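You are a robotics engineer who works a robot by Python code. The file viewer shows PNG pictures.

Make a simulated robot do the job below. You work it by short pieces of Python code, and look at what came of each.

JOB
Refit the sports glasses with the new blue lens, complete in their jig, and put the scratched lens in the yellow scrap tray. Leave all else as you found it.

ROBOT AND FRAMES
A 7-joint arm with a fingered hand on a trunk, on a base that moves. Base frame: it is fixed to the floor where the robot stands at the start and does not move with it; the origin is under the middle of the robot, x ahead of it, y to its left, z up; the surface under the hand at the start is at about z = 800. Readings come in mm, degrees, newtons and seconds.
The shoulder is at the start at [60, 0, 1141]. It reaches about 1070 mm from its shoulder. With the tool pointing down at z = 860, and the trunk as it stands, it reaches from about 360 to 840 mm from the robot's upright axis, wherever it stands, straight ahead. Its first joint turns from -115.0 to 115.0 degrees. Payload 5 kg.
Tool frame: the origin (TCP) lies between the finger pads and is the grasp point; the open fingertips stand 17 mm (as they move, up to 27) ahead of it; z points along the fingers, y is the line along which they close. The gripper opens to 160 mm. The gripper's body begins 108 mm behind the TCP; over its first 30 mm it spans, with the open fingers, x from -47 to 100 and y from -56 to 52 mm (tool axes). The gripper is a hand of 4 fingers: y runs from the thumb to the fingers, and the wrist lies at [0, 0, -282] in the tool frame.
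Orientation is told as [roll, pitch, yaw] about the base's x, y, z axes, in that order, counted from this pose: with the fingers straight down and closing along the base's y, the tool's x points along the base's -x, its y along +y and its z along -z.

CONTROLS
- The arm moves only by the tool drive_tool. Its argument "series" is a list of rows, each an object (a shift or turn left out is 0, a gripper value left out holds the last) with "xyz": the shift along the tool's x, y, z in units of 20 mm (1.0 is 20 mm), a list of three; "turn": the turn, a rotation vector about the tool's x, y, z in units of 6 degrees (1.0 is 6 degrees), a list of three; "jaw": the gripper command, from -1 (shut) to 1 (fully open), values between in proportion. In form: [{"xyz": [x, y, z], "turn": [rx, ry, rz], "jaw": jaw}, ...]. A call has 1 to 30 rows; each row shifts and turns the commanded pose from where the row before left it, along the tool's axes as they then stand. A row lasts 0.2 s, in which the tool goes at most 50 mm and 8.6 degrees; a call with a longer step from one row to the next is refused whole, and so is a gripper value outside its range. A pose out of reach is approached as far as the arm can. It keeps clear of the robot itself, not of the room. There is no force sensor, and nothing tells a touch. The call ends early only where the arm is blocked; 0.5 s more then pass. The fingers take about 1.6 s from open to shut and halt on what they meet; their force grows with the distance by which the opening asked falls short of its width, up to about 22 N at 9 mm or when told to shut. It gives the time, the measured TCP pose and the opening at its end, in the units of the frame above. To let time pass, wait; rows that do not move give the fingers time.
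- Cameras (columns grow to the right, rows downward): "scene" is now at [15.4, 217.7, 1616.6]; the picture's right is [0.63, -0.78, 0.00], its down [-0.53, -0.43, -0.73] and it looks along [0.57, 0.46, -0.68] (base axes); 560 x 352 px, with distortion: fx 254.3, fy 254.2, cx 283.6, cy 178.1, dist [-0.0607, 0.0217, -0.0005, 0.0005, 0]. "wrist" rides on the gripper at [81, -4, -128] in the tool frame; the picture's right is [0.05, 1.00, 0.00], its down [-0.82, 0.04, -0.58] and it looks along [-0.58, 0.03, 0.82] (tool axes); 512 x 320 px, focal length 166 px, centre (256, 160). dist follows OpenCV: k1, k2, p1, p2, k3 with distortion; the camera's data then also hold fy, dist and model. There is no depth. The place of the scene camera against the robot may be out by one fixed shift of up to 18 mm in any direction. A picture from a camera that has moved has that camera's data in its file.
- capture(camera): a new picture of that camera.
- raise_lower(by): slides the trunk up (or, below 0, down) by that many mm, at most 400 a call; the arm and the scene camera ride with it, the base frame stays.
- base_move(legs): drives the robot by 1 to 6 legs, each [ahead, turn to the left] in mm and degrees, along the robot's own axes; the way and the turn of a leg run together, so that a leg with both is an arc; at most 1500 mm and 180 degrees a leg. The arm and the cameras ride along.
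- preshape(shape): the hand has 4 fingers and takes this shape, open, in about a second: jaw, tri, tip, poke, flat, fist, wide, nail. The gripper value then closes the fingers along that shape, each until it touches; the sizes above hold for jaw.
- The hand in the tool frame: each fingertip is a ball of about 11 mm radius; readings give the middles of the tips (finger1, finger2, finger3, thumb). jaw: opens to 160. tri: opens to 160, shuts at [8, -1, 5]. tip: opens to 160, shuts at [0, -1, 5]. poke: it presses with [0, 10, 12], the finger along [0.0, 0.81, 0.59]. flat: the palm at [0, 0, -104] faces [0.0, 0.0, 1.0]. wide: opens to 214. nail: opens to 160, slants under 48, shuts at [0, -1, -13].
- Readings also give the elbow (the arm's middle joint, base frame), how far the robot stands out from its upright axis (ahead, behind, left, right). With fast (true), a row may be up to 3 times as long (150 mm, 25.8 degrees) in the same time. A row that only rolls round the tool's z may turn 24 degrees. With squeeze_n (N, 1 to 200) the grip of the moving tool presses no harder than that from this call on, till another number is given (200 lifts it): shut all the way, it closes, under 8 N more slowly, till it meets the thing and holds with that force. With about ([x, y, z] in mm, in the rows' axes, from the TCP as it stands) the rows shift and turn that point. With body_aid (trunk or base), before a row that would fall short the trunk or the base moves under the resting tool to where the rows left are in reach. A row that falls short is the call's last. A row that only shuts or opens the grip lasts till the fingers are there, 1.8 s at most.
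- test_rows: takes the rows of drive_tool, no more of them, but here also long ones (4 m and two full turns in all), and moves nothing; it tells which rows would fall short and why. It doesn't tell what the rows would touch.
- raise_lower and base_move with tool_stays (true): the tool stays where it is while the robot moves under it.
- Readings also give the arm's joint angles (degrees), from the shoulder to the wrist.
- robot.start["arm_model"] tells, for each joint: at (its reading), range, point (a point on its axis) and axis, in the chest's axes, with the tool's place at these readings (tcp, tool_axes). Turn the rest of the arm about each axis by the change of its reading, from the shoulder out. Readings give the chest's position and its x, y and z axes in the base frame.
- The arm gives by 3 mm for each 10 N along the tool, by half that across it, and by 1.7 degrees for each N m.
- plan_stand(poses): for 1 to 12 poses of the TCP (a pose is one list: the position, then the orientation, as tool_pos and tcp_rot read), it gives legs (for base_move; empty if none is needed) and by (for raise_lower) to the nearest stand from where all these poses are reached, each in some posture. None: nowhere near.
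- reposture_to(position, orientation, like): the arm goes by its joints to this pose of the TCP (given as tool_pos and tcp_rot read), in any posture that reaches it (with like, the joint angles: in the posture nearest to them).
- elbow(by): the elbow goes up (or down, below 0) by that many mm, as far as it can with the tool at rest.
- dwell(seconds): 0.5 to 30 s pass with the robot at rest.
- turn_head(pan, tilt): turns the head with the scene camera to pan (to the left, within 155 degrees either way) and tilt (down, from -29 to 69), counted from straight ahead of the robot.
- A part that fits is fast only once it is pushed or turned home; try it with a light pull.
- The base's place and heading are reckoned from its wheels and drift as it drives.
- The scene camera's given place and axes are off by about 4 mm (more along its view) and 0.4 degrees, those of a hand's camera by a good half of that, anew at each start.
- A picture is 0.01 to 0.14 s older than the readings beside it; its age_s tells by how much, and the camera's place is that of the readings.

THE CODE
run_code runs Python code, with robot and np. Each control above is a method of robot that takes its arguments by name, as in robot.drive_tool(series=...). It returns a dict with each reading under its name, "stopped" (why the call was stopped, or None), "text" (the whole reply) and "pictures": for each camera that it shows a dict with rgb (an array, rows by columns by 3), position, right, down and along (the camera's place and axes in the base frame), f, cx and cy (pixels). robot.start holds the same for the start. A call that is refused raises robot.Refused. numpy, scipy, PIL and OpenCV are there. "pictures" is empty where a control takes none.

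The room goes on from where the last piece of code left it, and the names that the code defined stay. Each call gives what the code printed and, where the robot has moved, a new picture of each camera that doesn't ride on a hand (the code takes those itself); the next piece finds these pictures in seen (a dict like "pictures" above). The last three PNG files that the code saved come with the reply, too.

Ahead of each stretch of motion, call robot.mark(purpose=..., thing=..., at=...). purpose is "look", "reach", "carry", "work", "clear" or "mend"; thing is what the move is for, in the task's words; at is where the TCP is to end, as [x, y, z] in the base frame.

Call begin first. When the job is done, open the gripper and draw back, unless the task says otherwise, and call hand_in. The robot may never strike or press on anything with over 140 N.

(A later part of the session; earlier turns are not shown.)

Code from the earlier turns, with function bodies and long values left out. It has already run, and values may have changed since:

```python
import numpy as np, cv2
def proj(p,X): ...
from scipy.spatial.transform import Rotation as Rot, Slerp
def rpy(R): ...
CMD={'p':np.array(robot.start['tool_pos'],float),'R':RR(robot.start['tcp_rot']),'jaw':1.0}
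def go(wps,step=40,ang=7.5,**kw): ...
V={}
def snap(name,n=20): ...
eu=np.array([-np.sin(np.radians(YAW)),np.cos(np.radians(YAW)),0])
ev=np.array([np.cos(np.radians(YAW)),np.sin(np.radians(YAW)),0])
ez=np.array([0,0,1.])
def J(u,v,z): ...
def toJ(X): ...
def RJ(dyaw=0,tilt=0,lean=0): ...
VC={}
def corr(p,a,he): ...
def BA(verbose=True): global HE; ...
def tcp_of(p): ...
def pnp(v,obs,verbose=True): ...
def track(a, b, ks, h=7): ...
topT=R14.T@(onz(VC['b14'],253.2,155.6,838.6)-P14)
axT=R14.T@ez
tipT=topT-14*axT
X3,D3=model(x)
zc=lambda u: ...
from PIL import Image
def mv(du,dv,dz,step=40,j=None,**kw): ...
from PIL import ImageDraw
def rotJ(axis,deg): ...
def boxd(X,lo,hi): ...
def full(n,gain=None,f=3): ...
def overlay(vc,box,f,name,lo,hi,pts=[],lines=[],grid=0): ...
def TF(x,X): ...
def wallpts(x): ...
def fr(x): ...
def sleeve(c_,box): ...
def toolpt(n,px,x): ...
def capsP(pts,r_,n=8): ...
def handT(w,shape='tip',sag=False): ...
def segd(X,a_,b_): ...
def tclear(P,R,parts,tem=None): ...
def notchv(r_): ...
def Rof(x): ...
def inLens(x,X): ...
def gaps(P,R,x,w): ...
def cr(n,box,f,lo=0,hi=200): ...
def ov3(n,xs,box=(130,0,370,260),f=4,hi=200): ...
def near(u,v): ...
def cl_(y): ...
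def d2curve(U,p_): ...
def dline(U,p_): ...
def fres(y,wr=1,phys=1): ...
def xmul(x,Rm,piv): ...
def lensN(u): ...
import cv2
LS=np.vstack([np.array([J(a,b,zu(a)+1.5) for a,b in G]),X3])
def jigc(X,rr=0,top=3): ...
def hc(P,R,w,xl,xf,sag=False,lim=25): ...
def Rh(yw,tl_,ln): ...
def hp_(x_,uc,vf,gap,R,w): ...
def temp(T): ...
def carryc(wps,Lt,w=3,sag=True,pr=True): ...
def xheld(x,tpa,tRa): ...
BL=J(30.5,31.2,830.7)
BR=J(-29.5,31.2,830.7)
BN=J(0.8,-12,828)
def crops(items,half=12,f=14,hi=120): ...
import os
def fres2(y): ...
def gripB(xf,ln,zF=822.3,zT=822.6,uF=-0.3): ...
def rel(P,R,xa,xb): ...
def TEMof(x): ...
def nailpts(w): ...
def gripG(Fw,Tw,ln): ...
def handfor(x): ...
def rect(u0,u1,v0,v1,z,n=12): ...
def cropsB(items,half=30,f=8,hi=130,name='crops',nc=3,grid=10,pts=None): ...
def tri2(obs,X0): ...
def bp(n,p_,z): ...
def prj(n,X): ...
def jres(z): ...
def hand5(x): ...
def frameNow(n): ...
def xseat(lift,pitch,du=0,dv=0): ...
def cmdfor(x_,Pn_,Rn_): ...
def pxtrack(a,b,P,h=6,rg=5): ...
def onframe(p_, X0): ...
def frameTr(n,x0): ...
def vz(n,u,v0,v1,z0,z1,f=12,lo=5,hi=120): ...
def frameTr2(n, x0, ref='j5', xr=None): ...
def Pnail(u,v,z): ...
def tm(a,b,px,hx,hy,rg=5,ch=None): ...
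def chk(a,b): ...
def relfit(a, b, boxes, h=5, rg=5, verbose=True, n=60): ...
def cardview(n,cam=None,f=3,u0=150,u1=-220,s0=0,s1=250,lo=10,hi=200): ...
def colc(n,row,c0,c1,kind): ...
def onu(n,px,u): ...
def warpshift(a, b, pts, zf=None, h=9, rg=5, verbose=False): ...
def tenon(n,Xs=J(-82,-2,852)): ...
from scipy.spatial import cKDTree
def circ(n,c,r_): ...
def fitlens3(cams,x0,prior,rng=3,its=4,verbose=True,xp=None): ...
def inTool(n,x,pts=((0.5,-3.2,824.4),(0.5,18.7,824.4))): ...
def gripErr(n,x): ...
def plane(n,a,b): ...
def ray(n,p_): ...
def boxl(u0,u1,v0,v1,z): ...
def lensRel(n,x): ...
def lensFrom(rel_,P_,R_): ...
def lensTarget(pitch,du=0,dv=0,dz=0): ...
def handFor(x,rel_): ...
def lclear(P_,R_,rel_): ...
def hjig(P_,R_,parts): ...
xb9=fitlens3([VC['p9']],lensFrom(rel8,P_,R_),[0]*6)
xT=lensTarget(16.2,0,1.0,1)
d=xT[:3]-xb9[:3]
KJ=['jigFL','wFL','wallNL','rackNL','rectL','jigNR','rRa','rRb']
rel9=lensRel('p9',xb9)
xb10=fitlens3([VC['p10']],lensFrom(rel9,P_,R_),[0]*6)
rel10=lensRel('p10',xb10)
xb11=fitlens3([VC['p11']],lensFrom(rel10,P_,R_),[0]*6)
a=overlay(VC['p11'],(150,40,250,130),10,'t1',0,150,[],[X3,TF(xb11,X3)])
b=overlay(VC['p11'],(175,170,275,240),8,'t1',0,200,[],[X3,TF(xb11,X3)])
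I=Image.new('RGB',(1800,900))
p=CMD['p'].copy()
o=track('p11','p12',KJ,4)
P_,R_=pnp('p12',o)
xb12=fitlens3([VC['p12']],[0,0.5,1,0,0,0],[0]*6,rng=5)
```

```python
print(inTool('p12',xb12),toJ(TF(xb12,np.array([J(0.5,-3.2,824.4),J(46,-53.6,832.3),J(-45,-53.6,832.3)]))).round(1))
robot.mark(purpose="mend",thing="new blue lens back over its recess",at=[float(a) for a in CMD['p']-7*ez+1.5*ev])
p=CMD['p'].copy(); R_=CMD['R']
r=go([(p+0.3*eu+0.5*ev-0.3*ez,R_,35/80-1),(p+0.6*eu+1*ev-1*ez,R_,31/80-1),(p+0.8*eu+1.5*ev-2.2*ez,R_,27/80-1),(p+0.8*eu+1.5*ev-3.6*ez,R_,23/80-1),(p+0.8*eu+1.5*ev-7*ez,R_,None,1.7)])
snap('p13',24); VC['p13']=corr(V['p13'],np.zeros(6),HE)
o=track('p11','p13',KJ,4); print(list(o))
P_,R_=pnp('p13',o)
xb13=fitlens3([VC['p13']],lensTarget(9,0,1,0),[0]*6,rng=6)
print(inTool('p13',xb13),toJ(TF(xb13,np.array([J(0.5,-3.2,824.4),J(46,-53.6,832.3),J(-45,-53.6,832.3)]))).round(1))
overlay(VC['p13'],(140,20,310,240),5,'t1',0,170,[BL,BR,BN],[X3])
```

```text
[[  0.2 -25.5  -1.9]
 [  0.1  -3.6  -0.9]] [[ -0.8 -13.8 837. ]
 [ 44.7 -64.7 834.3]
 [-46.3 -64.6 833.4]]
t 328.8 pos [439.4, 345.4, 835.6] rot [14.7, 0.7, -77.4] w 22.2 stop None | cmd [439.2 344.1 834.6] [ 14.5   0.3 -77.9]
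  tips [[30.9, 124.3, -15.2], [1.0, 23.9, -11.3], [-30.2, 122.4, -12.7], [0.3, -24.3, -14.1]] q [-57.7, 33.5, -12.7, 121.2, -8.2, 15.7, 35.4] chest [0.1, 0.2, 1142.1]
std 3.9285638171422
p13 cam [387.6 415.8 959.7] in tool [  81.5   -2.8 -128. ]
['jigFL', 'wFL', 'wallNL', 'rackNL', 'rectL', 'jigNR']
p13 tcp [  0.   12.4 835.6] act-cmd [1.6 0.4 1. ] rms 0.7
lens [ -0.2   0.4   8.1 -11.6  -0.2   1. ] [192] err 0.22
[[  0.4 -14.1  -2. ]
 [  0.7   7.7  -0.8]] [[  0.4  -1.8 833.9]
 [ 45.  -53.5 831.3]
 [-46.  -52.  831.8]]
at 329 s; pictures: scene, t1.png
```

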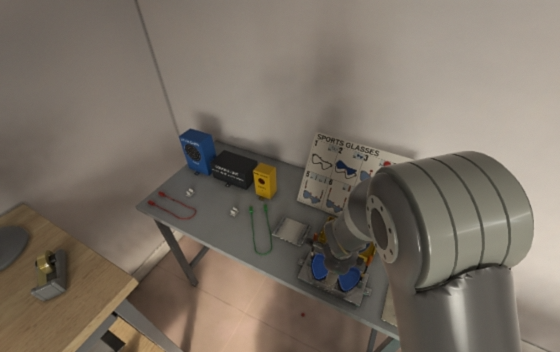

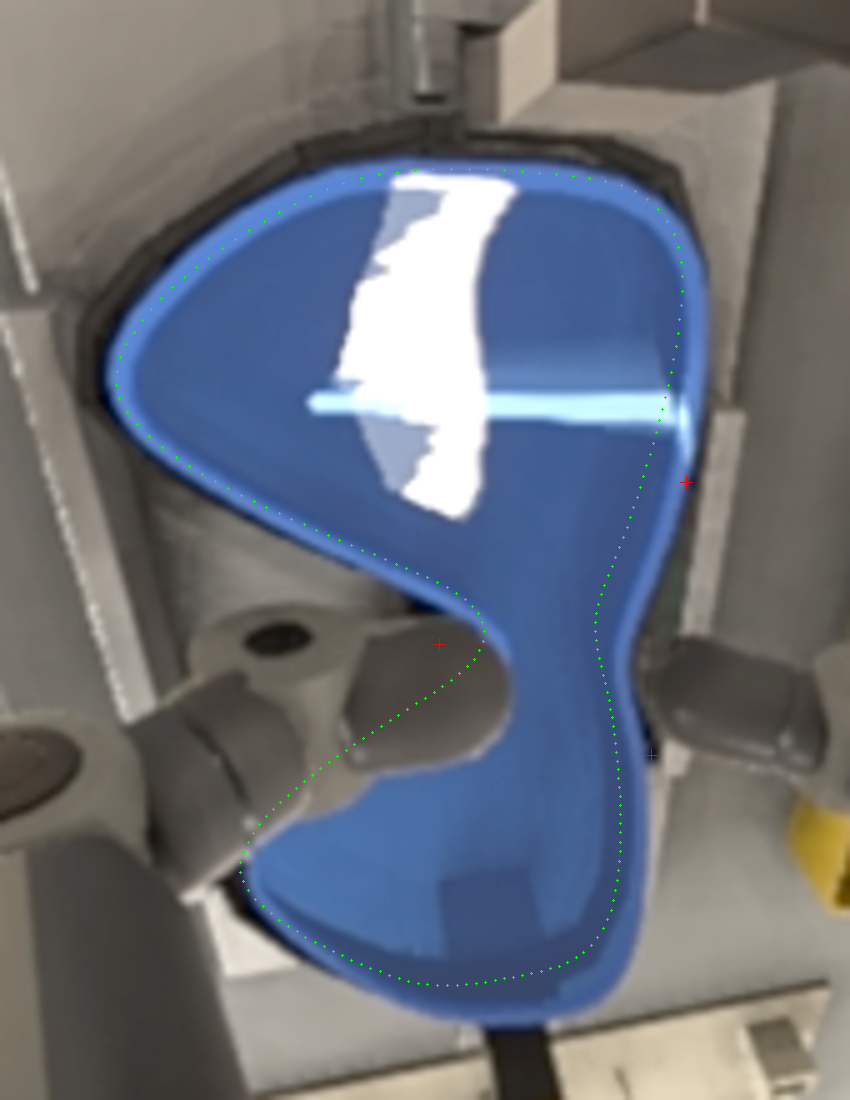

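```python
robot.mark(purpose="clear",thing="new blue lens, let down into the frame",at=[float(a) for a in CMD['p']-0.5*ez])
p=CMD['p'].copy(); R_=CMD['R']
r=go([(p-0.5*ez,R_,26.5/80-1),(p-0.5*ez,R_,30/80-1),(p-0.5*ez,R_,33.5/80-1)])
snap('p14',24); VC['p14']=corr(V['p14'],np.zeros(6),HE)
o=track('p13','p14',KJ,4); print(list(o))
P_,R_=pnp('p14',o)
xb14=fitlens3([VC['p14']],xb13,[0]*6,rng=7)
print(inTool('p14',xb14),toJ(TF(xb14,np.array([J(0.5,-3.2,824.4),J(46,-53.6,832.3),J(-45,-53.6,832.3)]))).round(1))
overlay(VC['p14'],(140,20,310,240),5,'t1',0,170,[BL,BR,BN],[X3])
```

```text
t 330.1 pos [439.4, 345.5, 835.6] rot [14.7, 0.6, -77.4] w 30.4 stop None | cmd [439.2 344.1 834.1] [ 14.5   0.3 -77.9]
  tips [[30.1, 125.2, -14.6], [-0.1, 27.1, -10.5], [-30.2, 124.2, -15.3], [-0.1, -29.0, -13.4]] q [-57.7, 33.5, -12.7, 121.1, -8.1, 15.7, 35.4] chest [0.0, 0.0, 1142.1]
std 2.8688860245285217
p14 cam [387.6 415.9 959.7] in tool [  81.3   -2.8 -128.2]
['jigFL', 'wFL', 'wallNL', 'rackNL', 'rectL', 'jigNR', 'rRb']
p14 tcp [  0.2  12.6 835. ] act-cmd [1.7 0.6 0.8] rms 0.29
lens [ 0.5 -0.2  6.7 -9.1  0.4  1.7] [198] err 0.23
[[  1.1 -15.4  -1.3]
 [  1.7   6.4   0.9]] [[  1.2  -2.7 832.3]
 [ 45.1 -55.  832.3]
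 [-45.8 -52.3 831.9]]
at 330 s; pictures: scene, t1.png
```

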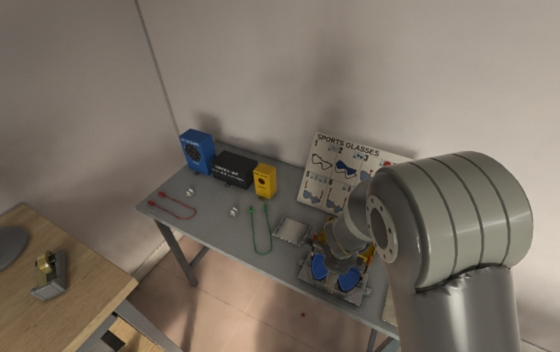

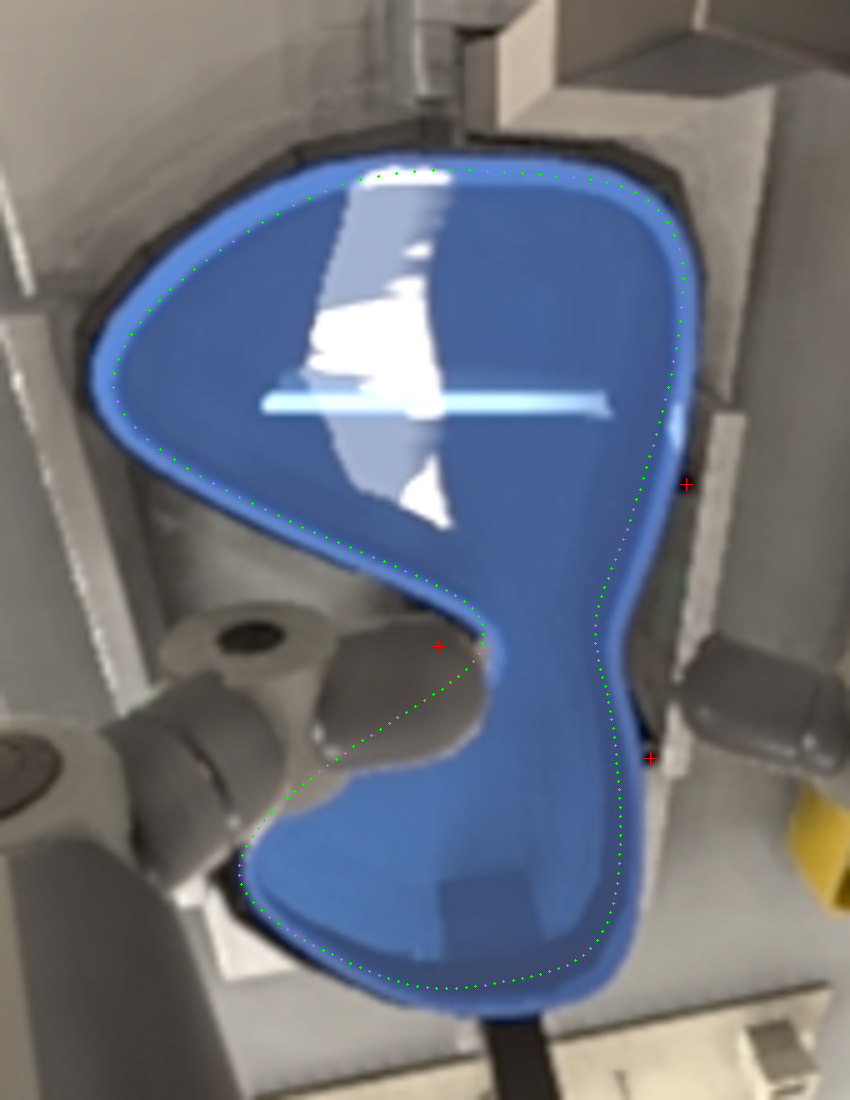

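```python
for w_ in (30,36,40,44): print(w_,hjig(P_,R_,handT(w_,'nail')))
p=CMD['p'].copy(); R_=CMD['R']
r=go([(p+0.4*ez,R_,37/80-1),(p+0.8*ez,R_,41/80-1)])
snap('p15',24); VC['p15']=corr(V['p15'],np.zeros(6),HE)
o=track('p14','p15',KJ,4); print(list(o))
P_,R_=pnp('p15',o)
xb15=fitlens3([VC['p15']],[0,0,2,-3,0,0],[0]*6,rng=7)
print(inTool('p15',xb15),toJ(TF(xb15,np.array([J(0.5,-3.2,824.4),J(46,-53.6,832.3),J(-45,-53.6,832.3)]))).round(1))
overlay(VC['p15'],(140,20,310,240),5,'t1',0,170,[BL,BR,BN],[X3])
```

```text
30 {'thumb': ('nw', 5.1), 'f2': ('fw', 14.1)}
36 {'thumb': ('nw', 2.7), 'f2': ('fw', 14.8)}
40 {'thumb': ('nw', 0.8), 'f2': ('fw', 15.3)}
44 {'thumb': ('nw', -1.1), 'f2': ('fw', 15.8)}
t 331.2 pos [439.9, 346.1, 836.4] rot [14.7, 0.6, -77.4] w 39.1 stop None | cmd [439.2 344.1 834.9] [ 14.5   0.3 -77.9]
  tips [[30.1, 125.2, -14.6], [0.3, 31.5, -10.9], [-30.2, 124.2, -15.3], [0.5, -32.1, -13.0]] q [-57.7, 33.4, -12.7, 121.1, -8.2, 15.8, 35.4] chest [-0.1, 0.0, 1142.1]
std 3.4047254236126245
p15 cam [387.3 414.9 960.4] in tool [  79.9   -3.9 -128.4]
['jigFL', 'wFL', 'wallNL', 'rectL', 'jigNR']
p15 tcp [  0.3  13.1 836.2] act-cmd [1.8 1.1 1.3] rms 0.51
lens [ 0.7 -1.7  6.6  1.8 -3.8 -0.6] [208] err 0.18
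[[  0.6 -18.9   0.6]
 [  0.2   2.    6.9]] [[  0.8  -5.1 830.8]
 [ 47.2 -54.8 837.3]
 [-43.6 -55.6 843.3]]
at 331 s; pictures: scene, t1.png
```

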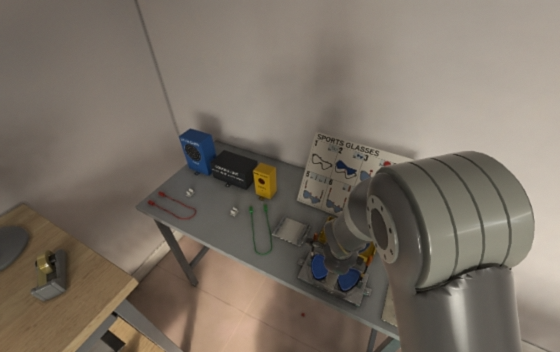

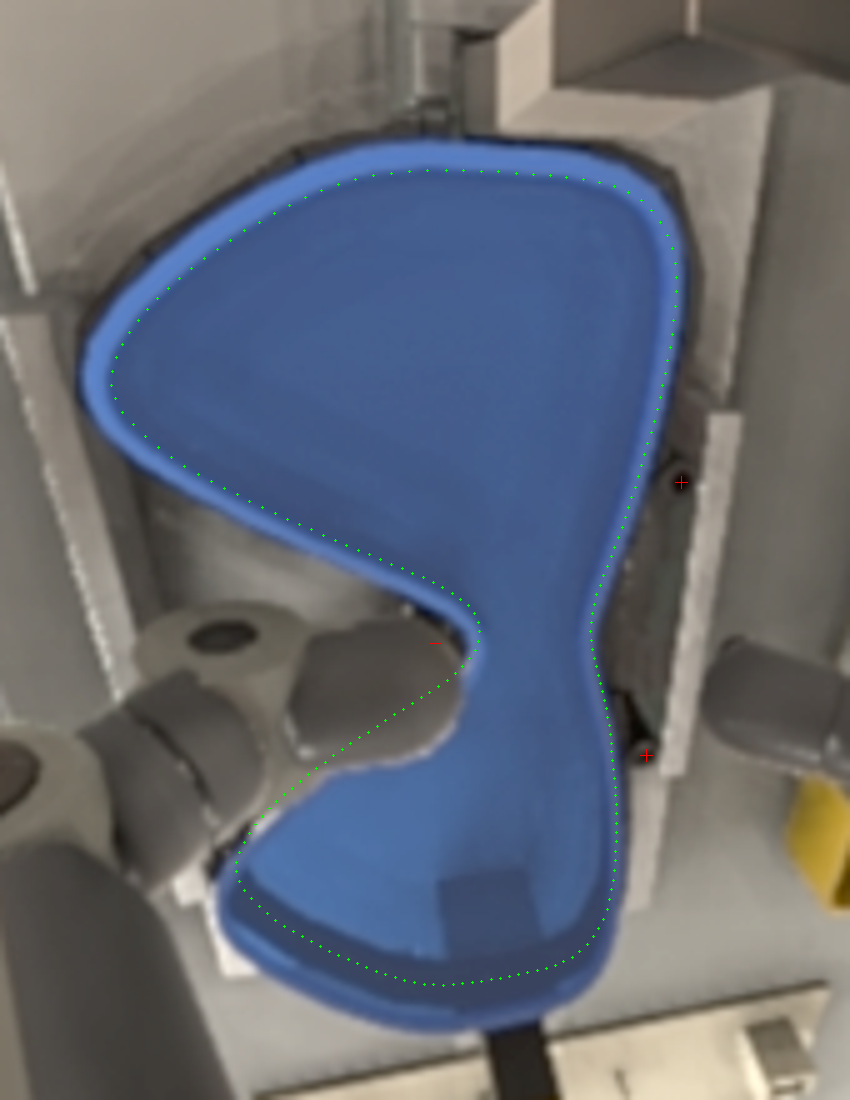

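```python
r=mv(3.0,-1.0,0.6,step=1.1)
snap('p16',24); VC['p16']=corr(V['p16'],np.zeros(6),HE)
o=track('p15','p16',KJ,4); print(list(o))
P_,R_=pnp('p16',o)
xb16=fitlens3([VC['p16']],[0.5,-1.5,4,0,-1.5,0],[0]*6,rng=7)
KP3=np.array([J(0.5,-3.2,824.4),J(46,-53.6,832.3),J(-45,-53.6,832.3),J(75,0,846.8),J(-74,0,846.8),J(45,25.2,832),J(-45,25.2,832)])
print(inTool('p16',xb16)); print((toJ(TF(xb16,KP3))-toJ(KP3)).round(1))
overlay(VC['p16'],(140,20,310,240),5,'t1',0,170,[BL,BR,BN],[X3])
```

```text
t 332.1 pos [437.1, 347.9, 838.0] rot [14.7, 0.6, -77.4] w 39.9 stop None | cmd [437.5 346.8 835.5] [ 14.5   0.3 -77.9]
  tips [[30.1, 125.2, -14.6], [0.3, 31.5, -10.9], [-30.2, 124.2, -15.3], [0.9, -33.3, -14.5]] q [-58.3, 33.5, -12.9, 121.1, -8.1, 15.8, 35.8] chest [-0.2, 0.2, 1142.1]
std 3.641370497782405
p16 cam [384.1 418.3 960.6] in tool [  81.5   -4.3 -127. ]
['wFL', 'wallNL', 'rackNL', 'jigNR', 'rRa', 'rRb']
p16 tcp [  2.6  11.2 835.8] act-cmd [1.1 0.2 0.3] rms 0.19
lens [ 0.2  0.2 -0.7  0.2 -0.6 -0.1] [207] err 0.15
[[ -2.  -16.8   8.1]
 [ -2.2   4.3  13.8]]
[[ 0.1  0.2 -0.7]
 [ 0.3  0.3 -1. ]
 [ 0.3  0.1 -0.1]
 [ 0.3  0.4 -1.4]
 [ 0.3  0.1  0. ]
 [ 0.1  0.3 -1.2]
 [ 0.1  0.1 -0.4]]
at 332 s; pictures: scene, t1.png
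```

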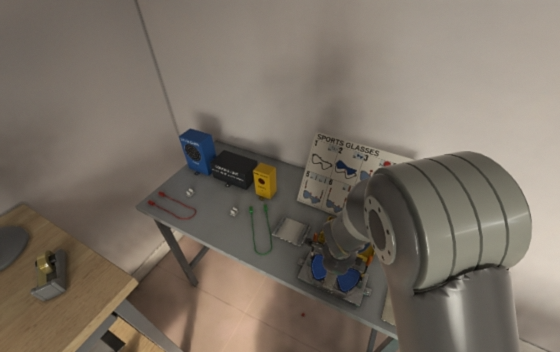

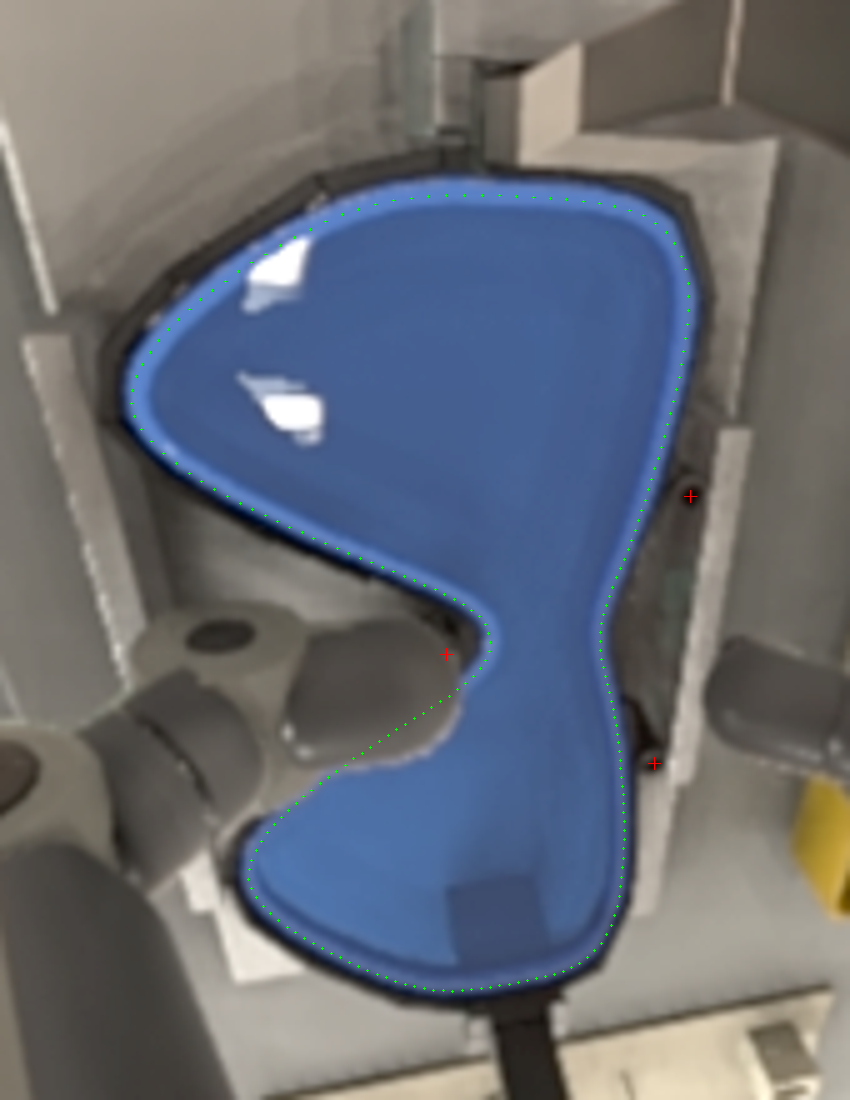

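```python
for n in ('n2','n3','n4','n5','b1','b2','b15','b14'):
    if n in VC: print(n,toJ(VC[n]['position']).round(0),end=' '); fitlens3([VC[n]],np.zeros(6),[0]*6)
print(toJ(VC['p16']['position']).round(0))
def ortho(n,u0,u1,v0,v1,f=8,lo=0,hi=140,dz=0):
    us=np.arange(u1,u0,-1/f); vs=np.arange(v1,v0,-1/f); U,W=np.meshgrid(us,vs); Z=zc(np.clip(U,-80,80))+dz
    G=J(0,0,0)+U[...,None]*eu+W[...,None]*ev+Z[...,None]*ez
    A=proj(VC[n],G.reshape(-1,3)).reshape(G.shape[:2]+(2,)).astype(np.float32); im=cv2.remap(VC[n]['rgb'].astype(np.float32),A[...,0],A[...,1],cv2.INTER_CUBIC)
    I=Image.fromarray((np.clip((im-lo)/(hi-lo),0,1)**0.7*255).astype('uint8')); d=ImageDraw.Draw(I)
    for x in toJ(X3): d.point(((u1-x[0])*f,(v1-x[1])*f),fill=(255,0,0)); d.point(((u1-x[0])*f+1,(v1-x[1])*f),fill=(255,0,0))
    d.text((5,5),n,fill=(255,0,0)); return I
Is=[ortho(n,-90,90,-65,45,f=7,hi=np.percentile(V[n]['rgb'][40:200,170:300],80)*1.2) for n in ('n3','p16')]
I=Image.new('RGB',(Is[0].width,Is[0].height*2)); [I.paste(a,(0,i*a.height)) for i,a in enumerate(Is)]; I.save('/tmp/crops.png')
```

```text
n2 [ 82. -25. 976.] lens [ 0.2 -0.  -0.1  0.3 -0.2 -0.2] [179] err 0.16
n3 [ 81. -27. 956.] lens [-0.  -0.  -0.7  0.5 -0.6 -0.4] [185] err 0.18
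n5 [ 80. -26. 979.] lens [-0.3  0.7 -0.4  0.4 -0.3  0. ] [161] err 0.14
b1 [ 97.  28. 986.] lens [-1.1 -0.  -2.3  1.2 -1.5 -0.2] [170] err 0.16
b2 [ 94.  26. 968.] lens [-0.3  0.  -1.   0.2 -0.6 -0.2] [158] err 0.12
b15 [ 95.  30. 972.] lens [-0.2  0.7 -1.1  0.4 -0.2 -0.1] [140] err 0.18
b14 [ 95.  31. 965.] lens [ 0.5  0.9 -0.1 -0.7  0.3 -0. ] [155] err 0.28
[ 82. -26. 960.]
at 332 s; pictures: crops.png
```

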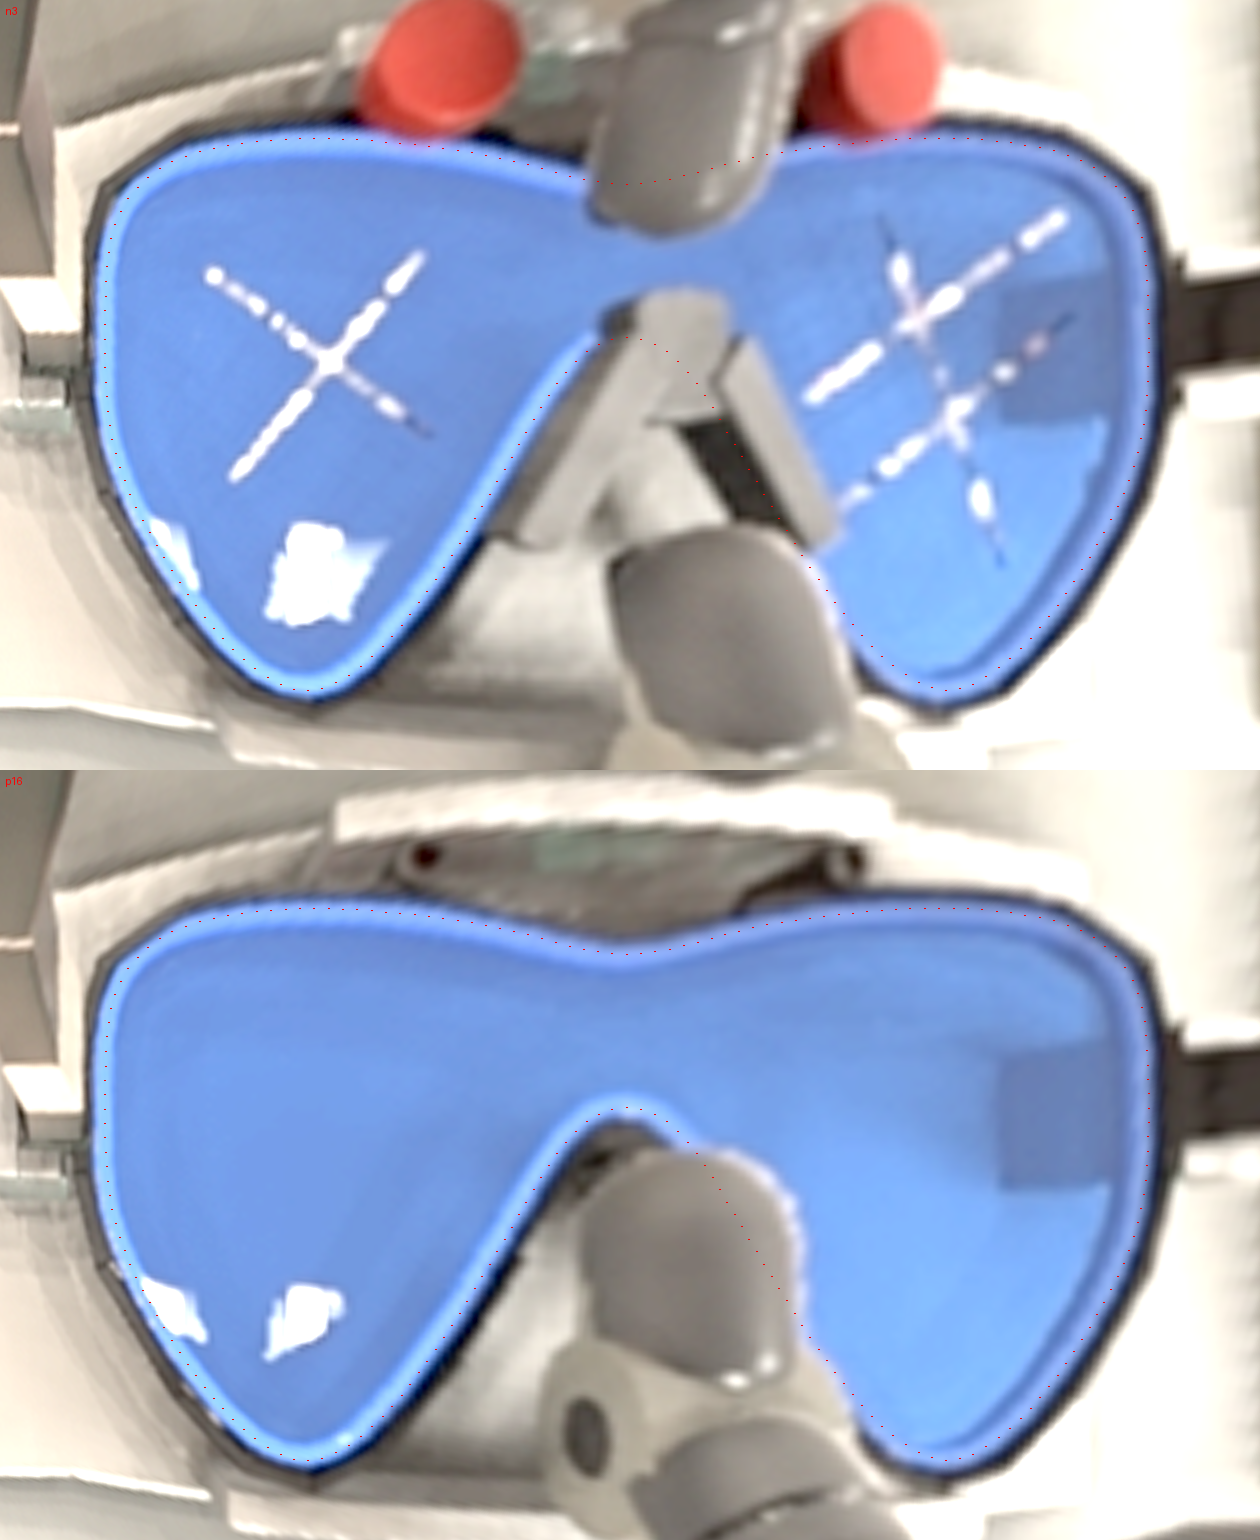

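```python
tl=cKDTree(LS); print(toJ(LS).shape)
def surfclear(P_,R_,parts):
    o={}
    for k_ in ('thumb','f2'):
        H=parts[k_]; X=P_+H[:,:3]@R_.T; d=tl.query(X)[0]-H[:,3]-1.4; Xj=toJ(X)
        db=np.sqrt(np.clip(np.hypot(Xj[:,0]-0.8,Xj[:,1]+12)-3.8,0,None)**2+(Xj[:,2]-828)**2)-H[:,3]
        dp=np.min([np.sqrt(np.clip(np.hypot(Xj[:,0]-u_,Xj[:,1]-31.2)-3.8,0,None)**2+(Xj[:,2]-830.7)**2)-H[:,3] for u_ in (30.5,-29.5)],0)
        o[k_]=dict(lens=round(d.min(),1),at=Xj[d.argmin()].round(0).tolist(),boss=round(db.min(),1),pin=round(dp.min(),1))
    return o
for yw,tl_,tv in ((24,0,10),(27,0,10),(27,-2,10),(30,-2,9)):
    P_=J(0,tv,826.3); R_=RJ(yw,tl_,0); H=handT(6,'nail')
    print(yw,tl_,tclear(P_,R_,H),hjig(P_,R_,H),surfclear(P_,R_,H))
```

```text
(2310, 3)
24 0 {'cam': 7.5, 'rod': 13.4, 'body': 21.6, 'thumb': 49.2, 'f2': 61.8, 'f1': 33.7, 'f3': 73.0} {'thumb': ('plN', 9.3), 'f2': ('fw', 3.1), 'f1': ('tray', 0.3), 'f3': ('tray', 0.3)} {'thumb': {'lens': np.float64(2.0), 'at': [-7.0, -5.0, 840.0], 'boss': np.float64(1.6), 'pin': np.float64(27.7)}, 'f2': {'lens': np.float64(1.7), 'at': [5.0, 22.0, 838.0], 'boss': np.float64(21.3), 'pin': np.float64(8.8)}}
27 0 {'cam': 11.5, 'rod': 17.6, 'body': 20.8, 'thumb': 46.8, 'f2': 60.3, 'f1': 31.3, 'f3': 75.3} {'thumb': ('plN', 9.4), 'f2': ('fw', 3.3), 'f1': ('tray', 0.3), 'f3': ('tray', 0.3)} {'thumb': {'lens': np.float64(1.9), 'at': [-7.0, -4.0, 840.0], 'boss': np.float64(2.0), 'pin': np.float64(27.0)}, 'f2': {'lens': np.float64(1.6), 'at': [6.0, 22.0, 838.0], 'boss': np.float64(21.1), 'pin': np.float64(7.7)}}
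27 -2 {'cam': 6.3, 'rod': 12.7, 'body': 22.4, 'thumb': 46.8, 'f2': 60.4, 'f1': 32.4, 'f3': 79.0} {'thumb': ('plN', 10.0), 'f2': ('fw', 2.3), 'f1': ('tray', -4.0), 'f3': ('tray', -4.0)} {'thumb': {'lens': np.float64(2.5), 'at': [-7.0, -4.0, 841.0], 'boss': np.float64(2.6), 'pin': np.float64(26.9)}, 'f2': {'lens': np.float64(1.2), 'at': [6.0, 22.0, 838.0], 'boss': np.float64(21.4), 'pin': np.float64(7.0)}}
30 -2 {'cam': 11.3, 'rod': 17.5, 'body': 21.3, 'thumb': 44.7, 'f2': 57.9, 'f1': 29.2, 'f3': 80.6} {'thumb': ('plN', 10.0), 'f2': ('fw', 2.8), 'f1': ('tray', -4.0), 'f3': ('tray', -4.0)} {'thumb': {'lens': np.float64(2.5), 'at': [-8.0, -5.0, 841.0], 'boss': np.float64(2.6), 'pin': np.float64(27.1)}, 'f2': {'lens': np.float64(0.9), 'at': [7.0, 21.0, 838.0], 'boss': np.float64(20.2), 'pin': np.float64(5.7)}}
at 332 s; pictures: none, as the robot has not moved
```

```python
robot.mark(purpose="work",thing="new blue lens, pressed home",at=[float(a) for a in J(0,11,821.5)])
Rp=RJ(24,2,0); Ra=CMD['R']; sl=Slerp([0,1],Rot.from_matrix([Ra,Rp]))
w=[(J(1,10.5,841),sl(0.1).as_matrix(),36/80-1),(J(0.5,10.5,843),sl(0.35).as_matrix(),27/80-1),(J(0,11,841),sl(0.62).as_matrix(),18/80-1),(J(0,11,837),sl(0.88).as_matrix(),10/80-1),(J(0,11,832),Rp,None),(J(0,11,828),Rp,None),(J(0,11,821.5),Rp,None,2.2)]
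print([ (tclear(P_,R_,handT(20,'nail'))['cam']) for P_,R_,*_ in w])
r=go(w,ang=8.5)
snap('p17',16); VC['p17']=corr(V['p17'],np.zeros(6),HE)
o=track('p16','p17',KJ+['hL','frameC','jigNL'],4); print(list(o))
P_,R_=pnp('p17',o)
xb17=fitlens3([VC['p17']],np.zeros(6),[0]*6,rng=4)
overlay(VC['p17'],(130,10,330,240),5,'t1',0,170,[BL,BR,BN],[X3])
```

```text
[3.8, 5.9, 7.7, 9.9, 10.8, 10.8, 10.8]
t 334.4 pos [438.5, 346.1, 823.9] rot [2.4, -0.1, -54.0] w 9.7 stop None | cmd [437.9 345.4 821.5] [  2.   0. -54.]
  tips [[30.9, 124.1, -14.4], [-0.1, 15.2, -11.9], [-30.0, 125.1, -14.2], [0.2, -17.5, -14.5]] q [-39.1, 37.7, 4.2, 111.7, -14.4, 33.2, 3.0] chest [-0.2, -0.2, 1142.2]
std 3.4283096237520647
p17 cam [384.1 406.6 951.9] in tool [  80.7   -3.1 -128.4]
['wFL', 'wallNL', 'rectL', 'hL', 'frameC']
p17 tcp [  0.5  12.3 823.6] act-cmd [0.5 1.3 2.1] rms 0.57
lens [ 0.4  0.2 -0.8 -0.2 -0.4 -0. ] [176] err 0.18
at 334 s; pictures: scene, t1.png
```

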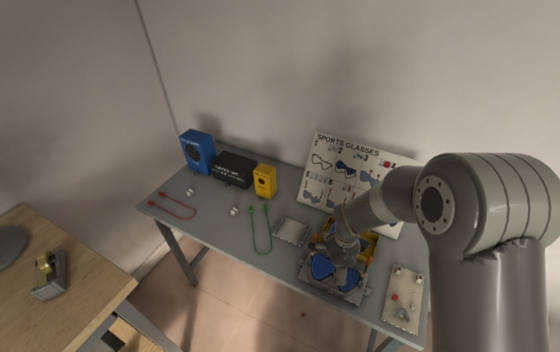

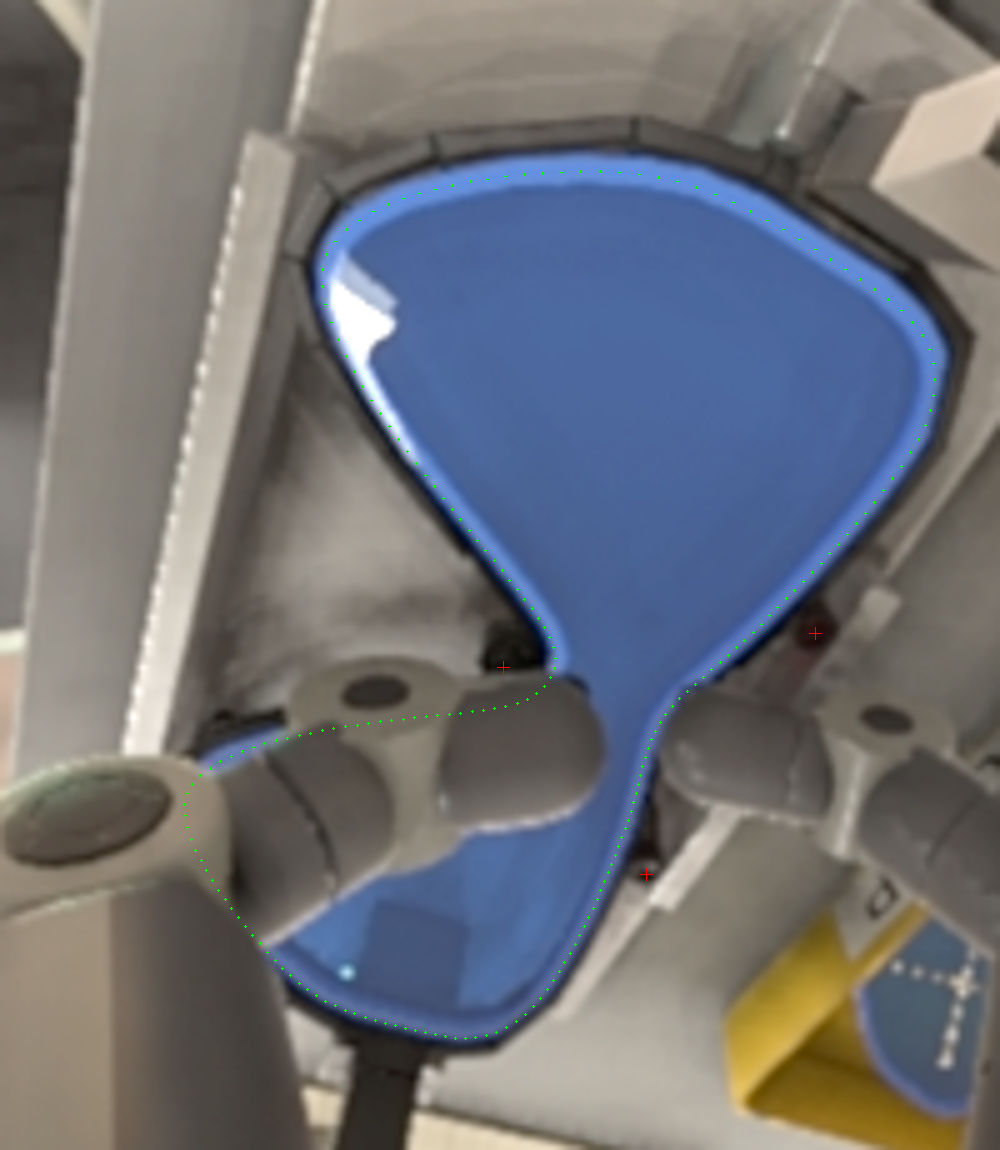

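```python
r=mv(0,0,-4,step=2)
snap('p18',16); VC['p18']=corr(V['p18'],np.zeros(6),HE)
o=track('p17','p18',KJ+['hL','frameC','jigNL'],4); print(list(o))
P_,R_=pnp('p18',o)
xb18=fitlens3([VC['p18']],np.zeros(6),[0]*6,rng=4)
for nm,px,hx,hy in (('lobe tip',(194,64),6,8),('end corner',(316,80),7,7),('apex',(240,140),5,5),('far end',(228,215),8,6),('wall',(184,40),5,5),('fw',(307,131),4,4)): print(nm,tm('p17','p18',px,hx,hy))
for n in ('a6','a7','a8','a9','b16','b17','b18','b19'):
    print(n,'cmd',toJ(V[n]['cp']).round(1),rpy(V[n]['cR']).round(1),'tips',np.round(V[n]['tips'][[1,3]],1).tolist(), toJ(tcp_of(VC[n])[0]).round(1) if n in VC else None)
print('topT',topT,'tipT',tipT,'axT',axT)
Is=[]
for n in ('b14','b15','b17','b18','b19','a7'):
    I=cr(n,(196,105,316,195),5,0,200); ImageDraw.Draw(I).text((5,5),n,fill=(255,0,0)); Is.append(I)
I=Image.new('RGB',(Is[0].width*3,Is[0].height*2)); [I.paste(a,((i%3)*a.width,(i//3)*a.height)) for i,a in enumerate(Is)]; I.save('/tmp/crops.png')
```

```text
t 335.0 pos [438.7, 346.1, 823.7] rot [2.3, -0.1, -54.0] w 9.9 stop None | cmd [437.9 345.4 817.5] [  2.   0. -54.]
  tips [[29.6, 124.2, -15.3], [-0.1, 15.2, -11.9], [-30.0, 125.1, -14.2], [0.2, -17.5, -14.5]] q [-39.0, 37.8, 4.3, 111.5, -14.3, 33.3, 2.8] chest [-0.3, -1.1, 1140.7]
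std 3.436934477454195
p18 cam [384.4 406.6 951.8] in tool [  80.6   -3.2 -128.5]
['jigFL', 'wFL', 'wallNL', 'rackNL', 'rectL', 'jigNR', 'rRa', 'hL', 'frameC']
p18 tcp [  0.6  12.3 823.9] act-cmd [0.6 1.3 6.4] rms 0.37
lens [ 0.5  0.  -0.5 -0.1 -0.2 -0.1] [175] err 0.15
lobe tip (array([-0.25, -0.25]), 0.992)
end corner (array([-0.25 ,  0.125]), 0.998)
apex (array([-0.25 , -0.125]), 0.997)
far end (array([-0.125, -0.125]), 0.998)
wall (array([ 0.  , -0.75]), 0.929)
fw (array([0., 0.]), 0.989)
a6 cmd [-254.2    8.5  847.4] [   0.   -2. -168.] tips [[-0.5, 10.7, -12.2], [-0.5, -16.9, -14.0]] [-251.7    6.7  848.3]
a7 cmd [-255.9    6.7  824.4] [   0.   -2. -168.] tips [[-0.5, 10.7, -12.2], [-0.5, -16.9, -14.0]] [-254.2    8.1  824.5]
a8 cmd [-255.1    4.3  824.4] [   0.   -2. -168.] tips [[-0.5, 10.7, -12.2], [-0.5, -16.9, -14.0]] [-254.4    6.8  823.7]
a9 cmd [-254.4    3.5  818.4] [   0.   -2. -168.] tips [[-0.5, 10.7, -12.2], [-0.5, -16.9, -14.0]] [-253.6    4.6  819.8]
b16 cmd [-198.8    1.3  832. ] [   3.     5.5 -167.7] tips [[-0.3, 14.4, -11.4], [0.3, -20.3, -13.8]] [-198.3    1.6  833.7]
b17 cmd [-197.8    0.8  818.5] [   3.     5.5 -167.7] tips [[-0.3, 14.4, -11.4], [0.3, -20.3, -13.8]] [-196.3    2.2  819.9]
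b18 cmd [-199.6   -0.2  810.2] [   3.     5.5 -167.7] tips [[-0.3, 14.4, -11.4], [0.3, -20.3, -13.8]] [-197.2    1.7  811. ]
b19 cmd [-199.6   -0.2  810.2] [   3.     5.5 -167.7] tips [[0.4, 22.9, -12.3], [0.3, -24.9, -13.5]] [-195.9    2.   812.3]
topT [  2.24196884  -1.82766332 -11.06727161] tipT [ 0.51573558 -1.44006816  2.82194953] axT [ 0.12330238 -0.02768537 -0.99208722]
at 335 s; pictures: scene, crops.png
```

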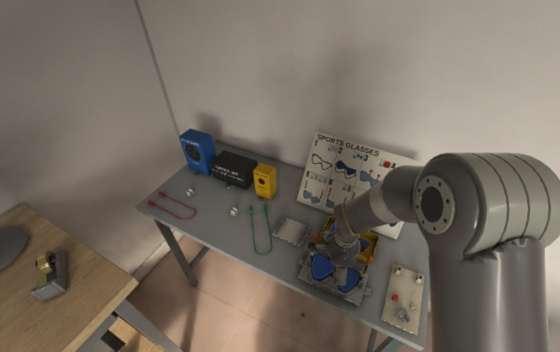

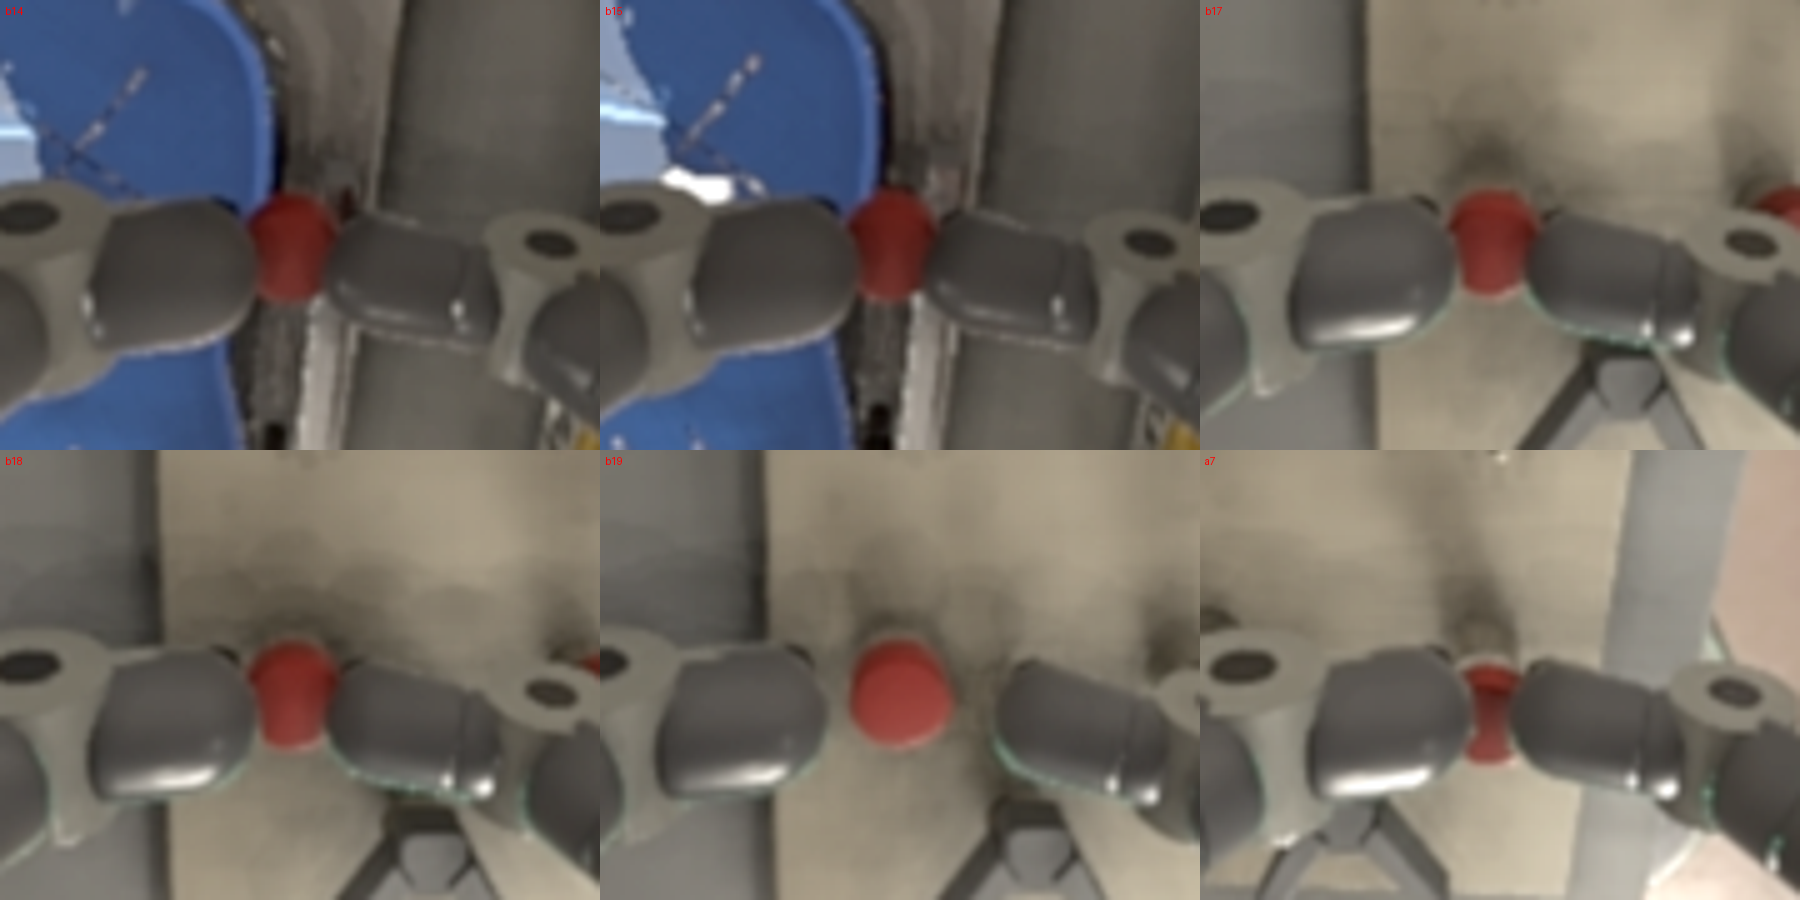

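```python
def pinTCP(top,R_,zt=-10.2): return np.array(top)-R_@np.array([0,-1.6,zt])
RKB={'plate':((-276,-73,797),(-172,127,802.5)),'nose':((-248,-58,802),(-201,-21,826.5)),'sockR':((-258,-4,802),(-246,8,815.2)),'sqL':((-199,92,802),(-183,112,826.5)),'sqR':((-266,92,802),(-250,112,826.5)),'pegL':((-198,46,802),(-194,50,828)),'pegR':((-254,46,802),(-250,50,828)),'table':((-293,-96,760),(900,450,797))}
def hrack(P_,R_,parts,lim=15,skip=()):
    o={}
    for k_,H in parts.items():
        X=toJ(P_+H[:,:3]@R_.T); c={b:round(float((boxd(X,*B_)-H[:,3]).min()),1) for b,B_ in RKB.items() if b not in skip}; b=min(c,key=c.get)
        if c[b]<lim: o[k_]=(b,c[b])
    return o
Rk=RJ(-90,1,-11); Pk=pinTCP(J(-196,2.1,823.2),Rk); print(toJ(Pk).round(1),hrack(Pk,Rk,handT(32,'nail')),hrack(Pk,Rk,handT(12,'nail',True)),tclear(Pk,Rk,handT(32,'nail')))
for yw,tl_,ln in ((-10,1,-11),(-5,1,-11),(0,1,-11),(0,0,-9)):
    Ri=RJ(yw,tl_,ln); Pi=pinTCP(BR+7.9*ez,Ri); H=handT(12,'nail',True)
    xs=[toJ(Pi+Ri@np.array([x_,95,4])).round(0).tolist() for x_ in (30,-30)]
    print(yw,tl_,ln,toJ(Pi).round(1),tclear(Pi,Ri,H),hjig(Pi,Ri,{k:H[k] for k in('thumb','f2')}),surfclear(Pi,Ri,H),xs)
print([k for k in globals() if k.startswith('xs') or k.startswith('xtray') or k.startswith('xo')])
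xo=fitlens3([VC['p8'],VC['p12']],[0,150,-22,0,0,0],[0]*6,rng=12,its=6)
overlay(VC['p8'],(300,40,450,200),6,'t1',0,200,[],[TF(xo,X3)])
```

```text
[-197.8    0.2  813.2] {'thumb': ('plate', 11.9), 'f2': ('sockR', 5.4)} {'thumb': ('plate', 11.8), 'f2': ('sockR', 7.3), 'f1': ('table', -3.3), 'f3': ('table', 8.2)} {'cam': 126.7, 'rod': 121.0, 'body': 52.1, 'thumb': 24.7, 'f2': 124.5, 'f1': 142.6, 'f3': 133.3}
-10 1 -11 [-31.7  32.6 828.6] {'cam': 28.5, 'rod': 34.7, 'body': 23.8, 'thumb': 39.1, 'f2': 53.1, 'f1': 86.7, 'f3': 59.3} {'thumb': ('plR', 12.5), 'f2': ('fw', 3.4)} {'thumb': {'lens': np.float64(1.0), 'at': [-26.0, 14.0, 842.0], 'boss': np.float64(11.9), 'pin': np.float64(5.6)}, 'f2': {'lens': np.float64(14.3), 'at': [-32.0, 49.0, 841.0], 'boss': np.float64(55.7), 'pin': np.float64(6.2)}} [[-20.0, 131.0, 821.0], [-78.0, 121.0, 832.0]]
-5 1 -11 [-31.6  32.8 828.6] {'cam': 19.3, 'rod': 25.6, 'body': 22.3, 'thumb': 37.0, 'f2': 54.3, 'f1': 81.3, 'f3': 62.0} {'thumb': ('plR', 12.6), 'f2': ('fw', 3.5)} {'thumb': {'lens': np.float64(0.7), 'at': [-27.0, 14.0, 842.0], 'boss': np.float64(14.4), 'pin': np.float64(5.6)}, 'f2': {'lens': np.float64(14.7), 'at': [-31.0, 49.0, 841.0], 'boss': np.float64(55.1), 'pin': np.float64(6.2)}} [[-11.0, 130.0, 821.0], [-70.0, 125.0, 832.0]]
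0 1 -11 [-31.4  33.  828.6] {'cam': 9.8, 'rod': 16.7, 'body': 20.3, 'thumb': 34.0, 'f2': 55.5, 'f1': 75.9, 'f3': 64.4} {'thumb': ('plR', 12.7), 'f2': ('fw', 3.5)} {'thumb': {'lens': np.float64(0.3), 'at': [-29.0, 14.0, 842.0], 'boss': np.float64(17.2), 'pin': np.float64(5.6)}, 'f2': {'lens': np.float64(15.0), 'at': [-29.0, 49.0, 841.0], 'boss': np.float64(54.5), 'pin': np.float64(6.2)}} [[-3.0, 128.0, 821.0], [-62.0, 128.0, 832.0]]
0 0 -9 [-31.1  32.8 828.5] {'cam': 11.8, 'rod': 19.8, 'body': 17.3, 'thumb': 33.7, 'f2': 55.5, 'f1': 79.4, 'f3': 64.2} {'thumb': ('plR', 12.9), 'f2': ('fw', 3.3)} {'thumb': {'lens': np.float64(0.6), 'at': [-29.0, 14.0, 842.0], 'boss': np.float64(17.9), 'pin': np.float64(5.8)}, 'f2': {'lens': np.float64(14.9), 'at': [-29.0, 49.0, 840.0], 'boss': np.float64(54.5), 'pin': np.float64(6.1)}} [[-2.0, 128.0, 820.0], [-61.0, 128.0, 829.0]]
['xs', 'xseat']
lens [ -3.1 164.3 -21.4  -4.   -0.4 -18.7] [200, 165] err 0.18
at 335 s; pictures: t1.png
```

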